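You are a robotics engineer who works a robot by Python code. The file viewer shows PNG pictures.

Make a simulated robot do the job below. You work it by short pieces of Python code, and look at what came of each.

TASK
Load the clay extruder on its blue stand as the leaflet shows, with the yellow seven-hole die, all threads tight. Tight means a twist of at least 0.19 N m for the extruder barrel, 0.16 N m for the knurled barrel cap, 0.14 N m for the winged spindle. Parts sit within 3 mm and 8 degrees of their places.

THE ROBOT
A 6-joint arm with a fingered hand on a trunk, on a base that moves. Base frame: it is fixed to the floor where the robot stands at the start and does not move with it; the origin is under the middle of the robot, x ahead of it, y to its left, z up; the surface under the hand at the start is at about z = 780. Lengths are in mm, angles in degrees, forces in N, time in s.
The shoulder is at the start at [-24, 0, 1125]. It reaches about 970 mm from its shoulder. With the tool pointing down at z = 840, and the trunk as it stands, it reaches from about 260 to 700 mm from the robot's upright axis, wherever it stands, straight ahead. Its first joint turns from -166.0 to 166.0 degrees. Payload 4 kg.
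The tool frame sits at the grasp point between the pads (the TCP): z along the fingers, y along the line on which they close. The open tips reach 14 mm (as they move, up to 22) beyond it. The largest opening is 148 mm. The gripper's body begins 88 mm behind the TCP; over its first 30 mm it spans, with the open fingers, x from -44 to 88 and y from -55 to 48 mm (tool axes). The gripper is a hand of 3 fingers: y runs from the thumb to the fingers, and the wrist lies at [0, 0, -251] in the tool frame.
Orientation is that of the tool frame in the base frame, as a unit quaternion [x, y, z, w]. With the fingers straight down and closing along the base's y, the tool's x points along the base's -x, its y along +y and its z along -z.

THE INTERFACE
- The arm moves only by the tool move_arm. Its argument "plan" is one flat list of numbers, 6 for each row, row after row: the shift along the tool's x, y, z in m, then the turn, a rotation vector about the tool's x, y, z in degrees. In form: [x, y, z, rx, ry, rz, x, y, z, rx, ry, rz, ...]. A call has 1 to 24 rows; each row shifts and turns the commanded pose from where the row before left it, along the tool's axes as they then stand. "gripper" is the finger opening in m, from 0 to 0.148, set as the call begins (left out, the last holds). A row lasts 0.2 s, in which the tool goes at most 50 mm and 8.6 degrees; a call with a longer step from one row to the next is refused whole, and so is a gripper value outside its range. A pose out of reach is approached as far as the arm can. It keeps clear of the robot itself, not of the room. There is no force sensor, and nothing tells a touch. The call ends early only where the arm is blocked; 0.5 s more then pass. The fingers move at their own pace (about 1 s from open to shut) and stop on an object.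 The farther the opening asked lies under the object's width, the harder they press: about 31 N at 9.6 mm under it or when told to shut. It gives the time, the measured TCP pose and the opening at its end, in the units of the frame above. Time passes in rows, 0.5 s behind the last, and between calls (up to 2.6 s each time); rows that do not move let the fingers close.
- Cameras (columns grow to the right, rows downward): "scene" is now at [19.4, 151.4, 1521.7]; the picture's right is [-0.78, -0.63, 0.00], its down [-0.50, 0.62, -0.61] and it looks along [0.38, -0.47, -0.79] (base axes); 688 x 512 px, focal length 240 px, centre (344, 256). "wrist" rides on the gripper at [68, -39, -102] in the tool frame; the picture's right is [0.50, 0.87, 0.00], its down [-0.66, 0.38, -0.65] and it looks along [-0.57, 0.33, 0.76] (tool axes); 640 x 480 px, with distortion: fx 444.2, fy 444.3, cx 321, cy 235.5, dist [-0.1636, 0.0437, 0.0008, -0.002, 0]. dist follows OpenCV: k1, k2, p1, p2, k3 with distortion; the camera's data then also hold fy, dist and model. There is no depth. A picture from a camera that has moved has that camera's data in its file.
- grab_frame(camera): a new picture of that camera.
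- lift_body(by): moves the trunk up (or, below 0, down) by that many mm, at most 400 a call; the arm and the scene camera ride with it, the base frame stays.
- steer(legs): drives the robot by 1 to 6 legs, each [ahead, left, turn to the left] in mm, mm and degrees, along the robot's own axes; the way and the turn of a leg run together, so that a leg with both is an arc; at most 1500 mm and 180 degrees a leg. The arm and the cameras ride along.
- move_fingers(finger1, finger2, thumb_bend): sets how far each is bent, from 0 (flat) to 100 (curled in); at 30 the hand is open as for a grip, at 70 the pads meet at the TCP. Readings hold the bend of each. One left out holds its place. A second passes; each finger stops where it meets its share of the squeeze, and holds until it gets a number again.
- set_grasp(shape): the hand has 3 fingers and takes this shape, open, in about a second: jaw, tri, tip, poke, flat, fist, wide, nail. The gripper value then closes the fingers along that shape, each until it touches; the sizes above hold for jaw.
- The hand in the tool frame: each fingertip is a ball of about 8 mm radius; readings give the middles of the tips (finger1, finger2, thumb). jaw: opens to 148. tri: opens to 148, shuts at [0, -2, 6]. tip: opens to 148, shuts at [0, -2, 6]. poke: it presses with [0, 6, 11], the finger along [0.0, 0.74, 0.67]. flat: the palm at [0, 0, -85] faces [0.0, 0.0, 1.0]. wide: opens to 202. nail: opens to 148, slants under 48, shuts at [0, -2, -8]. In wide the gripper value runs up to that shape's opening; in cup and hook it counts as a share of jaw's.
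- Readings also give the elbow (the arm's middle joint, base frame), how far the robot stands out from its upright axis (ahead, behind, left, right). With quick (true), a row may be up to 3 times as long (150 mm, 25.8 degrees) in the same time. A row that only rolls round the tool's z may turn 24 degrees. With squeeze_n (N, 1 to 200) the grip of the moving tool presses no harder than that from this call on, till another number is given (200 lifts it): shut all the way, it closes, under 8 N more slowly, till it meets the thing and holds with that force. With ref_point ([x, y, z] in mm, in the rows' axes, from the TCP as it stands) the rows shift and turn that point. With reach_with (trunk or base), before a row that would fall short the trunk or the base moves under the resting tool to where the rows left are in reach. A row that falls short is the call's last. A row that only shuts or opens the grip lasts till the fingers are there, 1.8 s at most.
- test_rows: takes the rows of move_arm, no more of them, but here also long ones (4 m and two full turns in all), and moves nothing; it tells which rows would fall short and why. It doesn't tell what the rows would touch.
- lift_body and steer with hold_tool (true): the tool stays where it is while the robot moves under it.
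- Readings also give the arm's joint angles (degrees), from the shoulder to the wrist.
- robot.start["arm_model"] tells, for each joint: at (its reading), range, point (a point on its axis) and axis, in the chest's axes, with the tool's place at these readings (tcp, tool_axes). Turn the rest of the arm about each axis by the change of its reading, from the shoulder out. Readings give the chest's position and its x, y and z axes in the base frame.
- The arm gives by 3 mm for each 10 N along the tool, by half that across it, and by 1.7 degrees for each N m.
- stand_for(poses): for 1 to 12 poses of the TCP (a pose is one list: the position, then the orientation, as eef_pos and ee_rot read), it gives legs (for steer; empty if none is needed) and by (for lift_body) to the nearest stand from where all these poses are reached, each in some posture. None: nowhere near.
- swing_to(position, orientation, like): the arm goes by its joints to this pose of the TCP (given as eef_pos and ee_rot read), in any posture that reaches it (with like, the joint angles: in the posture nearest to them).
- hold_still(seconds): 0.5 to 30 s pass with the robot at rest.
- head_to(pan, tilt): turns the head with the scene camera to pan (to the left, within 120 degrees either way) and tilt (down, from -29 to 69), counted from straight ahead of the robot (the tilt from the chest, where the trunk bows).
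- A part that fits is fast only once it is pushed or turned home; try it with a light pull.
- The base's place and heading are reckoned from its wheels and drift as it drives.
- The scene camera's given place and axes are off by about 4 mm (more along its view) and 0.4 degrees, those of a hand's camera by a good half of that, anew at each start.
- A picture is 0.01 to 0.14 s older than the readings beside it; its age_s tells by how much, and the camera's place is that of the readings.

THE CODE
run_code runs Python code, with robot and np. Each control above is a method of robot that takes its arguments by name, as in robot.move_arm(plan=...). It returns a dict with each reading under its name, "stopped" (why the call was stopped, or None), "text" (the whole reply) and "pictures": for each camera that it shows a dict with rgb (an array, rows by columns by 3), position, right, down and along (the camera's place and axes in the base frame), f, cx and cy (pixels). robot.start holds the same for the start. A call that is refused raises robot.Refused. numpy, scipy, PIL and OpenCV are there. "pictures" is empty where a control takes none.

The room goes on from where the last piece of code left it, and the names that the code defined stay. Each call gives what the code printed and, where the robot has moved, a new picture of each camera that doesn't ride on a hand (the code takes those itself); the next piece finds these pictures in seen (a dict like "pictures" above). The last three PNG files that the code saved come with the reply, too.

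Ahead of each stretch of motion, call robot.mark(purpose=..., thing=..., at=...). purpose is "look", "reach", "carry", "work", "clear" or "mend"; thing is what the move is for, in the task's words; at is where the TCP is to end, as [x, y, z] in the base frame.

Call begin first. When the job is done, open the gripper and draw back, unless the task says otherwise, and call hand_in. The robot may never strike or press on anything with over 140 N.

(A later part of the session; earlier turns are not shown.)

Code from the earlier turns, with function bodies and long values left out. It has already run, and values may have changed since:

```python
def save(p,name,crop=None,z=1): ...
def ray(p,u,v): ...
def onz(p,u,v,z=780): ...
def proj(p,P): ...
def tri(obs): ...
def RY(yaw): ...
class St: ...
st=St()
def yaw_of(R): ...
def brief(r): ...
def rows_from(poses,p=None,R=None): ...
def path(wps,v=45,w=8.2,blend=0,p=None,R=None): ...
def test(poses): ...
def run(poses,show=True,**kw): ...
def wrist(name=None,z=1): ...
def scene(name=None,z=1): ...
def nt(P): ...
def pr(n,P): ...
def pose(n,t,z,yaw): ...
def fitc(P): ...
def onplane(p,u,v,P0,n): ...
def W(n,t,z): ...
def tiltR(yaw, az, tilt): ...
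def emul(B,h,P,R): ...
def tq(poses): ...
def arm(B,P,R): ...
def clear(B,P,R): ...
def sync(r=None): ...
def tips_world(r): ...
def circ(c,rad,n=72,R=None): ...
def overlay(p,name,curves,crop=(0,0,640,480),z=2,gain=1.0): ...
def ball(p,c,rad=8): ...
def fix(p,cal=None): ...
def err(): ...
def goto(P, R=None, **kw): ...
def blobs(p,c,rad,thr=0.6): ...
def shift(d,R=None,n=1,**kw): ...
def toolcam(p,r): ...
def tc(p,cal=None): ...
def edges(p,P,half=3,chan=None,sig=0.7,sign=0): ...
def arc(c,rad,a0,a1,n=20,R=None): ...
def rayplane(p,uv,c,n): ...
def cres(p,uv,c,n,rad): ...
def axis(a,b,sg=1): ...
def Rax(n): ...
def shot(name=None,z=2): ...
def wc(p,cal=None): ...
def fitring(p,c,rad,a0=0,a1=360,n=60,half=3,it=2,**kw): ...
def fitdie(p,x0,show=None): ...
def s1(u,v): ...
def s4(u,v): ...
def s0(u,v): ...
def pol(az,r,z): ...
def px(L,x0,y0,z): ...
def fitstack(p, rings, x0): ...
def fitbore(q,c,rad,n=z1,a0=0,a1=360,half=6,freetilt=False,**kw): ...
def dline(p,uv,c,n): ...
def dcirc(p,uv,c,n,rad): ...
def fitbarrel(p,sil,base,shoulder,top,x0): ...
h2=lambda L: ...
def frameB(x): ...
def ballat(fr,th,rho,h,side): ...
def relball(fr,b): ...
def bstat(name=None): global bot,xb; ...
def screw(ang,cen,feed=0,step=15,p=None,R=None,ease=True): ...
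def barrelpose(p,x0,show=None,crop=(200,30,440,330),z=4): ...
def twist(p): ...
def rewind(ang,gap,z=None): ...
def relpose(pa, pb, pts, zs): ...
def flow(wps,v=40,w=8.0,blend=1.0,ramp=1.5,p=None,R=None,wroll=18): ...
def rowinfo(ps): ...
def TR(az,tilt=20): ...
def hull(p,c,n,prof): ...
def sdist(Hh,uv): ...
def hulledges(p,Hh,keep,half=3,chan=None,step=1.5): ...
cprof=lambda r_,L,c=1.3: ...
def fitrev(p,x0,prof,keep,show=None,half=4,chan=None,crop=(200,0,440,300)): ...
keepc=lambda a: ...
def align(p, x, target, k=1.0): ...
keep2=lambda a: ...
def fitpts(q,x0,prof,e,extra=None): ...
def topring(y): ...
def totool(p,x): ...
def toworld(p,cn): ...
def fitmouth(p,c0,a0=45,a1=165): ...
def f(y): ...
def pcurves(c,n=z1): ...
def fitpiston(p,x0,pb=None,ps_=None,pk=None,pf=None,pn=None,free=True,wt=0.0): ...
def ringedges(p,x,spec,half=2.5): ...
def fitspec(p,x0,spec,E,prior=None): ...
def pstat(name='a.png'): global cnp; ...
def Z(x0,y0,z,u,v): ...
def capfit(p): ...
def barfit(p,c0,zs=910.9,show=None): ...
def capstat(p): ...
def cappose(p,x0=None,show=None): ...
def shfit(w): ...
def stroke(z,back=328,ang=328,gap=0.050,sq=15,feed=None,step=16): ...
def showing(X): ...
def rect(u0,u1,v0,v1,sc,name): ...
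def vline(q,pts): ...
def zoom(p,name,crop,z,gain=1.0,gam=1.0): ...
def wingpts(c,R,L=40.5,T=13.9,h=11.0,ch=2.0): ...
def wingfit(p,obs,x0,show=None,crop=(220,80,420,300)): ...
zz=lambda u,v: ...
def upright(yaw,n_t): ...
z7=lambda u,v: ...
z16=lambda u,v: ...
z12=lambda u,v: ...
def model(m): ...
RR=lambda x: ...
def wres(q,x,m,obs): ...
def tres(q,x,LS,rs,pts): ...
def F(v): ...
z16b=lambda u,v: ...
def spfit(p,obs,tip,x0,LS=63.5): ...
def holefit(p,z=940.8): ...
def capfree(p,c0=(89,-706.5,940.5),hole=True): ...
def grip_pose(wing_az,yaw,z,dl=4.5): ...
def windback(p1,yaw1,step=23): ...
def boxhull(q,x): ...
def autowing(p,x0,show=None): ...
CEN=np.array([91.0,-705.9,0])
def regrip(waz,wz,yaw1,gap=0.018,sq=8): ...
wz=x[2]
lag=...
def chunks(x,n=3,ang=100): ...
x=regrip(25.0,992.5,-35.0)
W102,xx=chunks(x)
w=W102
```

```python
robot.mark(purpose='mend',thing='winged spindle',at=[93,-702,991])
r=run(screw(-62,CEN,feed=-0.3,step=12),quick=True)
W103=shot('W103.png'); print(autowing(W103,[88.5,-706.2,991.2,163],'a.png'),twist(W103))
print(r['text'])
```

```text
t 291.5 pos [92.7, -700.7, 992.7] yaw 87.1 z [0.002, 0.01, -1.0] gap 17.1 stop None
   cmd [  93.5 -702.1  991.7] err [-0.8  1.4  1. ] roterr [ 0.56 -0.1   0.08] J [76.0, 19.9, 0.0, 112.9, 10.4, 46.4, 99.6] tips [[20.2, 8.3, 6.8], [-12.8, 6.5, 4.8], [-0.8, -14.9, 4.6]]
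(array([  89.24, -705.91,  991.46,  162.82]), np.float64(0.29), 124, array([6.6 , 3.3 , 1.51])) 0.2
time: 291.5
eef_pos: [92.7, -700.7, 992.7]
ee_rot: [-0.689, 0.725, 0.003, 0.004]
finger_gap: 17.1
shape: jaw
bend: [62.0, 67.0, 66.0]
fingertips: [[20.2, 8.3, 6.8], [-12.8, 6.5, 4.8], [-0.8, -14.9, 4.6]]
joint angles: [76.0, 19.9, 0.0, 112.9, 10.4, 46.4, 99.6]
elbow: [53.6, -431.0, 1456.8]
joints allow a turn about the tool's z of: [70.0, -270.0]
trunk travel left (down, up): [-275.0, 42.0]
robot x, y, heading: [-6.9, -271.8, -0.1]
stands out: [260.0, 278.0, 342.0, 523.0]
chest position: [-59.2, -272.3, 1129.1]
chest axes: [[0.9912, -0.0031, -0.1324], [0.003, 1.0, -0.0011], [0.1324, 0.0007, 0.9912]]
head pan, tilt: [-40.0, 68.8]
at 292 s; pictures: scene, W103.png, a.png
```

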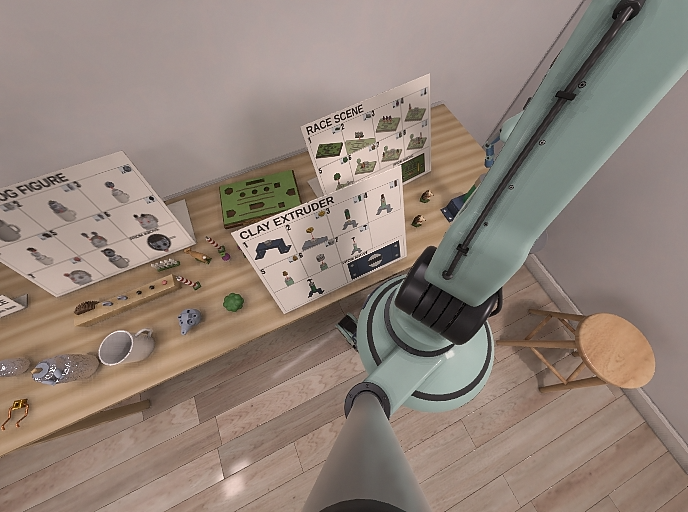

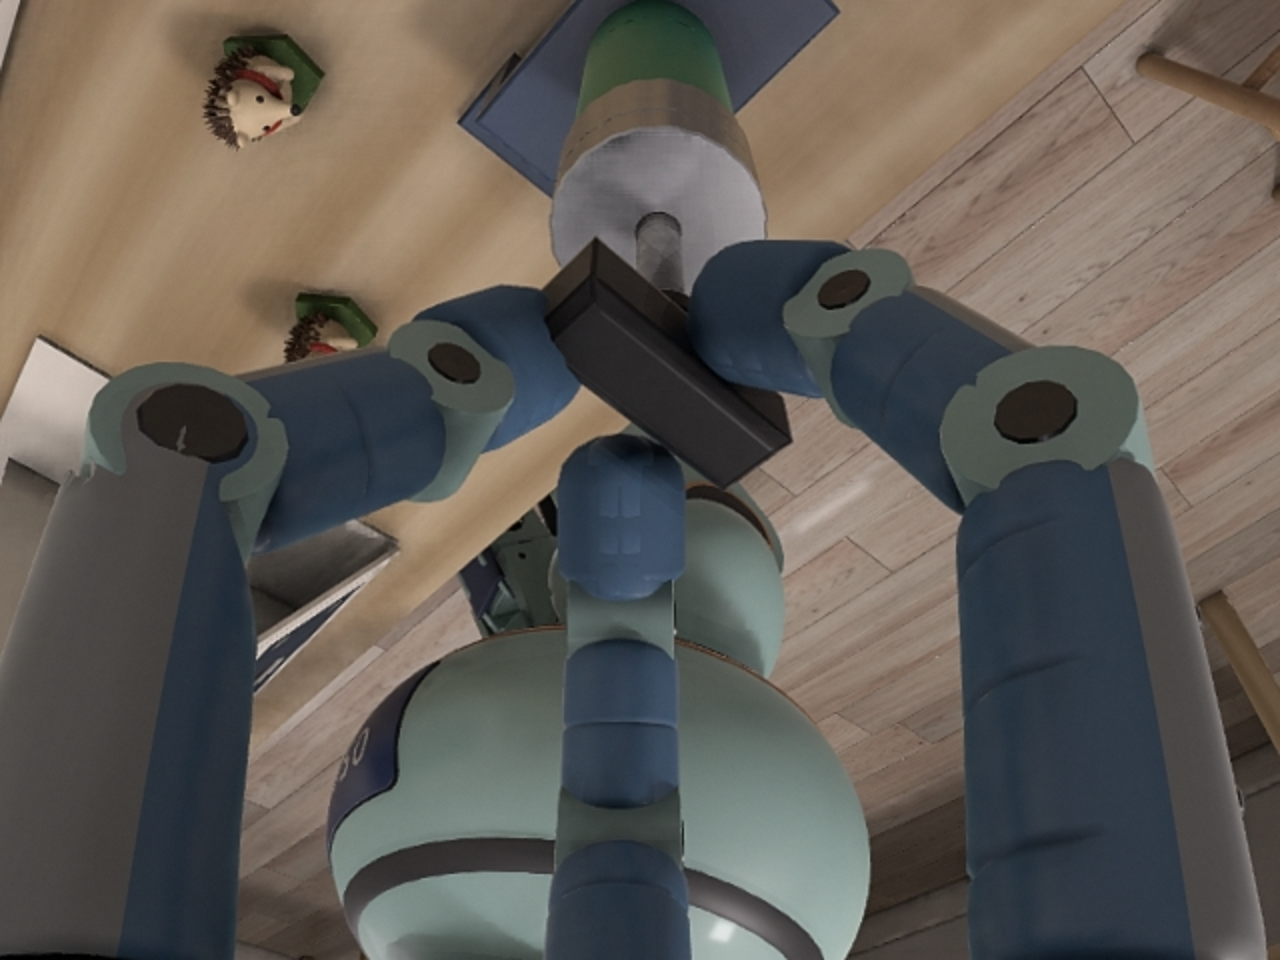

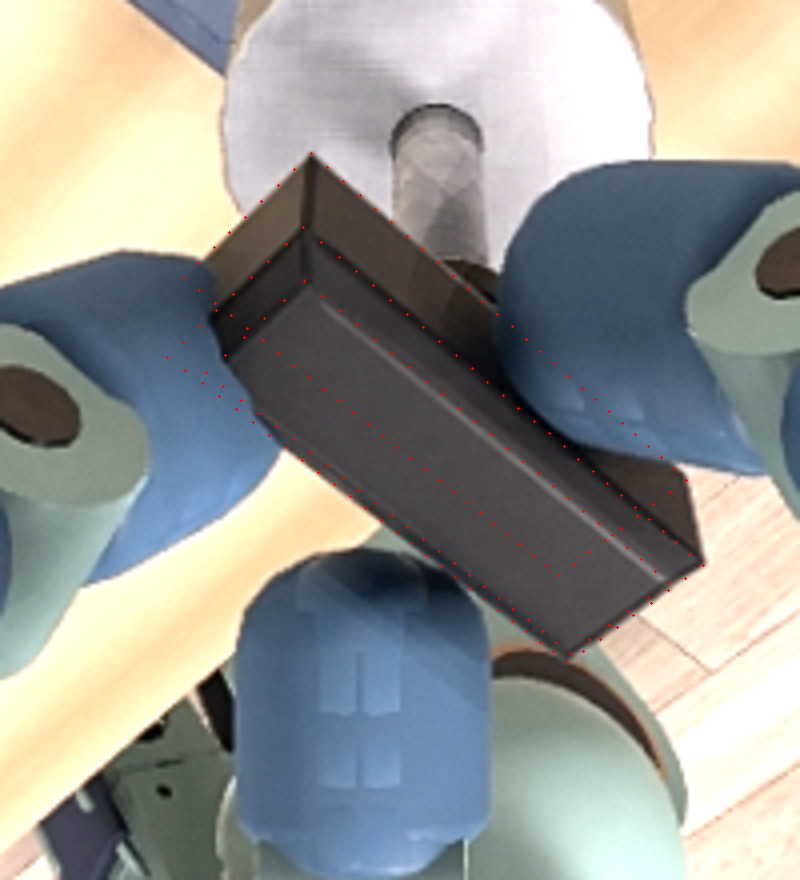

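```python
pend=pol(-73,470,1105)
robot.mark(purpose='clear',thing='winged spindle',at=[float(v) for v in pend])
ps=flow([(st.p+[0,0,40],st.R,20),(pend,st.R,32)],ramp=1.5); test(ps)
r=run([(st.p,st.R)]+ps,gripper=0.070)
W104=shot('W104.png'); print(autowing(W104,[88.8,-706.2,991.3,163]),holefit(W104))
S7=scene('S7.png',z=2)
```

```text
every row is in reach
fingertips at the last pose, as now bent (base frame): [[96.0, -742.0, 1098.0], [100.0, -709.0, 1100.0], [121.0, -723.0, 1100.0]]
t 293.9 pos [105.8, -724.6, 1106.3] yaw 87.0 z [-0.001, 0.001, -1.0] gap 69.8 stop None
   cmd [ 107.4 -721.5 1105. ] err [-1.6 -3.1  1.3] roterr [0.08 0.08 0.  ] J [76.6, 14.8, 0.0, 99.1, 8.1, 64.5, 102.9] tips [[36.8, 22.7, 6.4], [-36.9, 21.0, 6.5], [-0.4, -42.8, 5.4]]
(array([  88.1 , -704.25,  989.02,  163.12]), np.float64(0.19), 84, array([-18.68,  18.81, 116.4 ])) (array([  89.  , -705.39,  940.8 ]), np.float64(19.910674039275243), np.float64(0.05011065971164719))
at 294 s; pictures: scene, W104.png, S7.png
```

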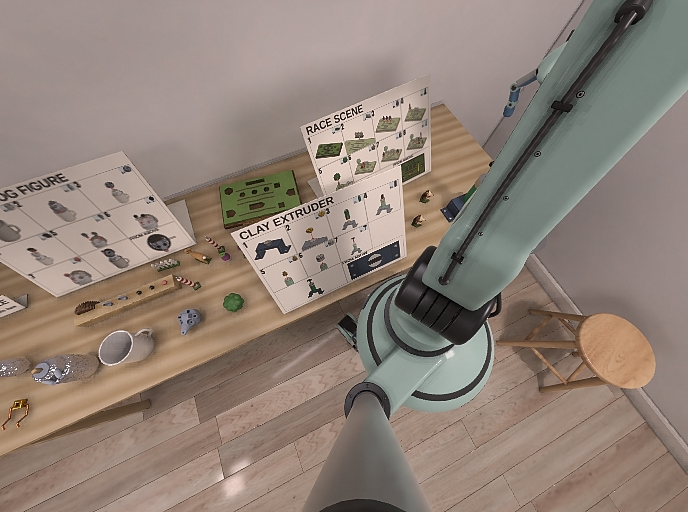

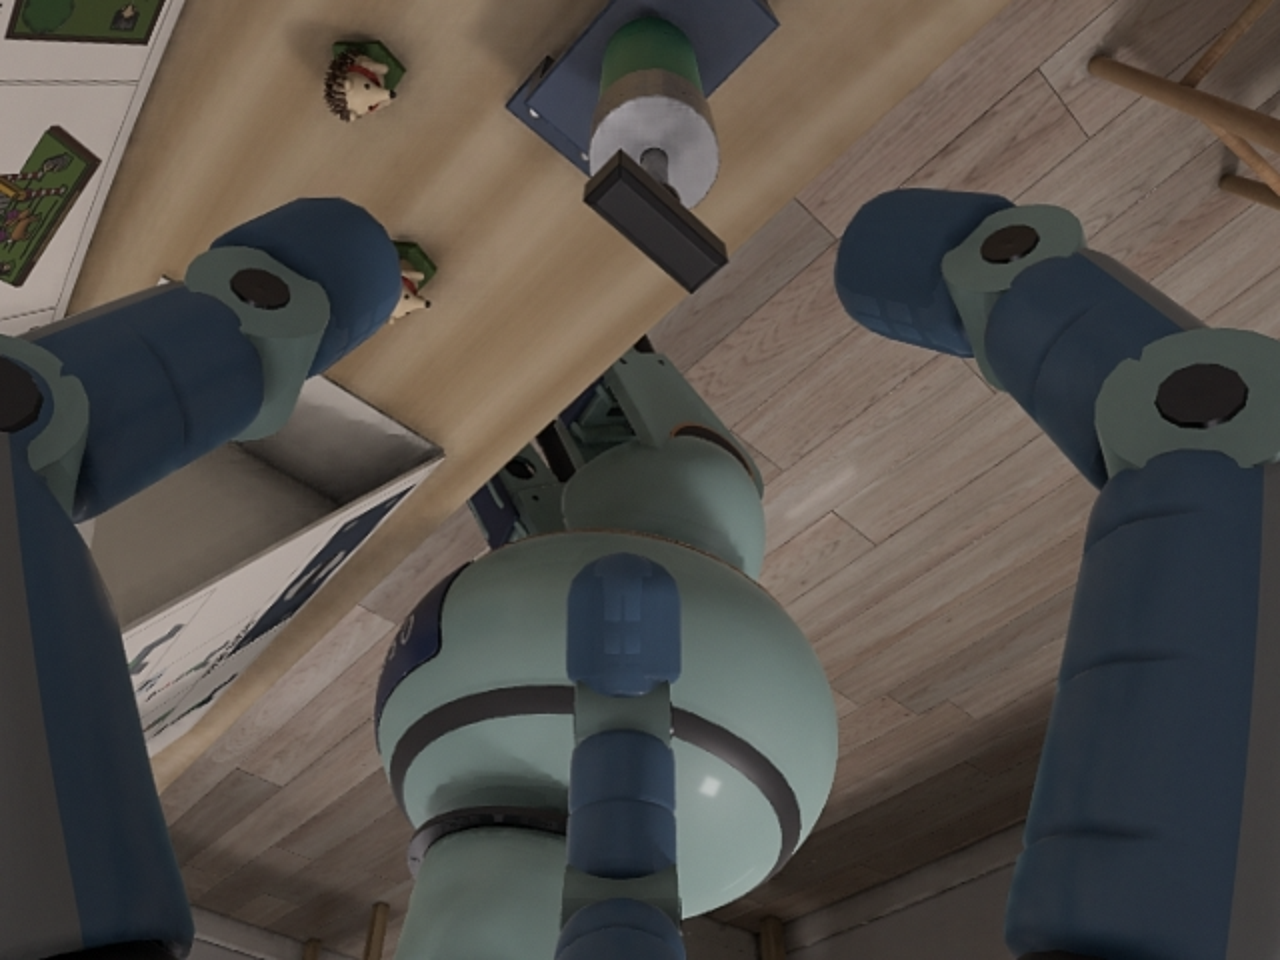

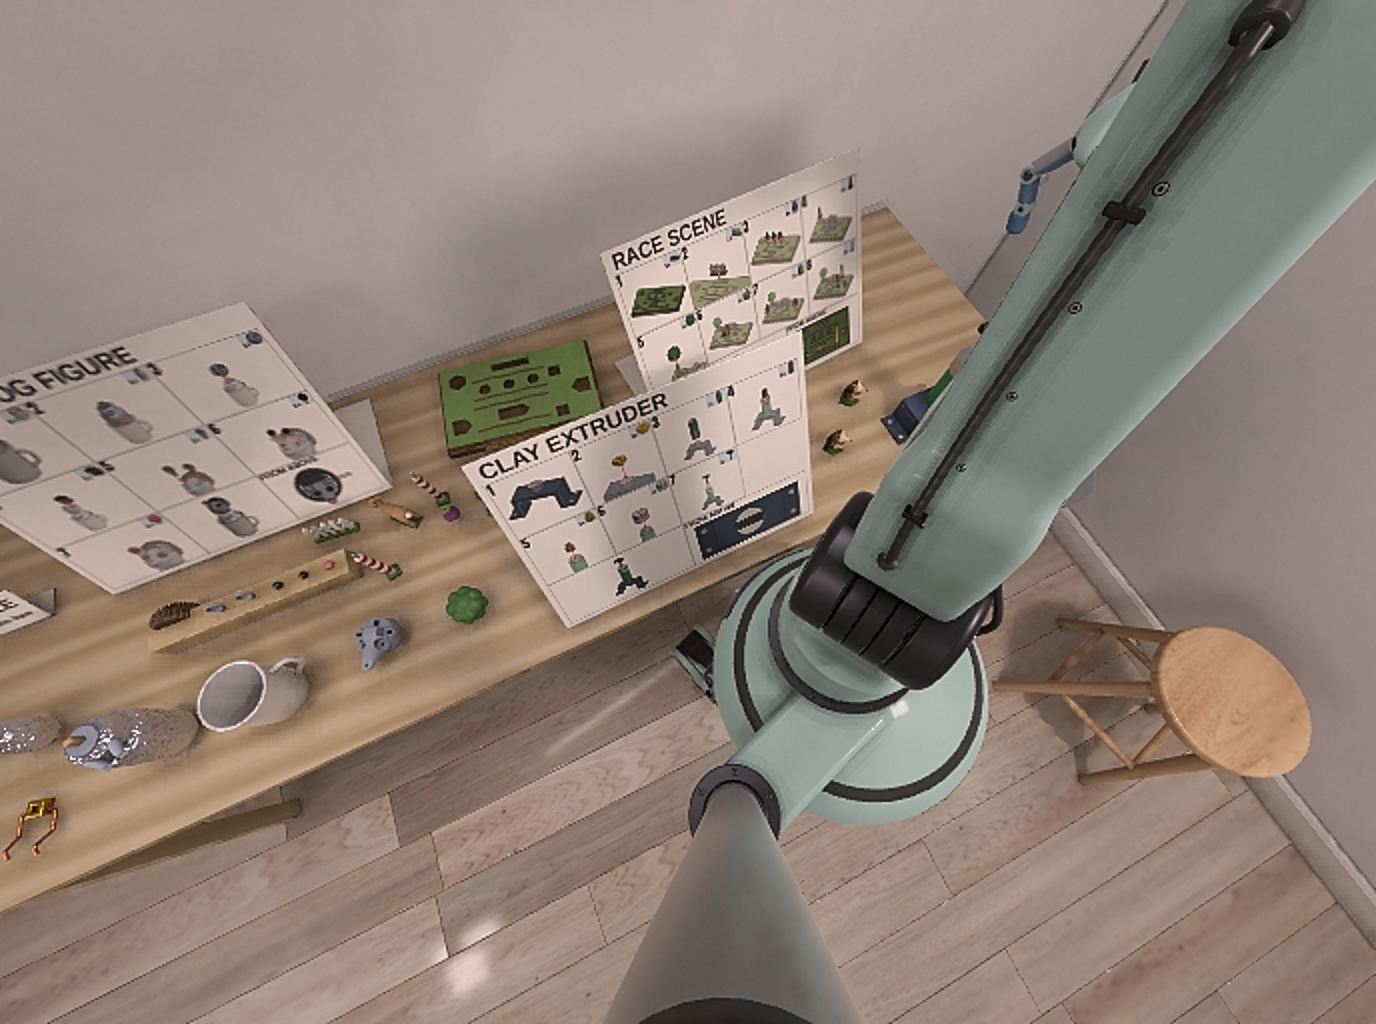

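Request:
hand_in()

```text
Handed in.
```

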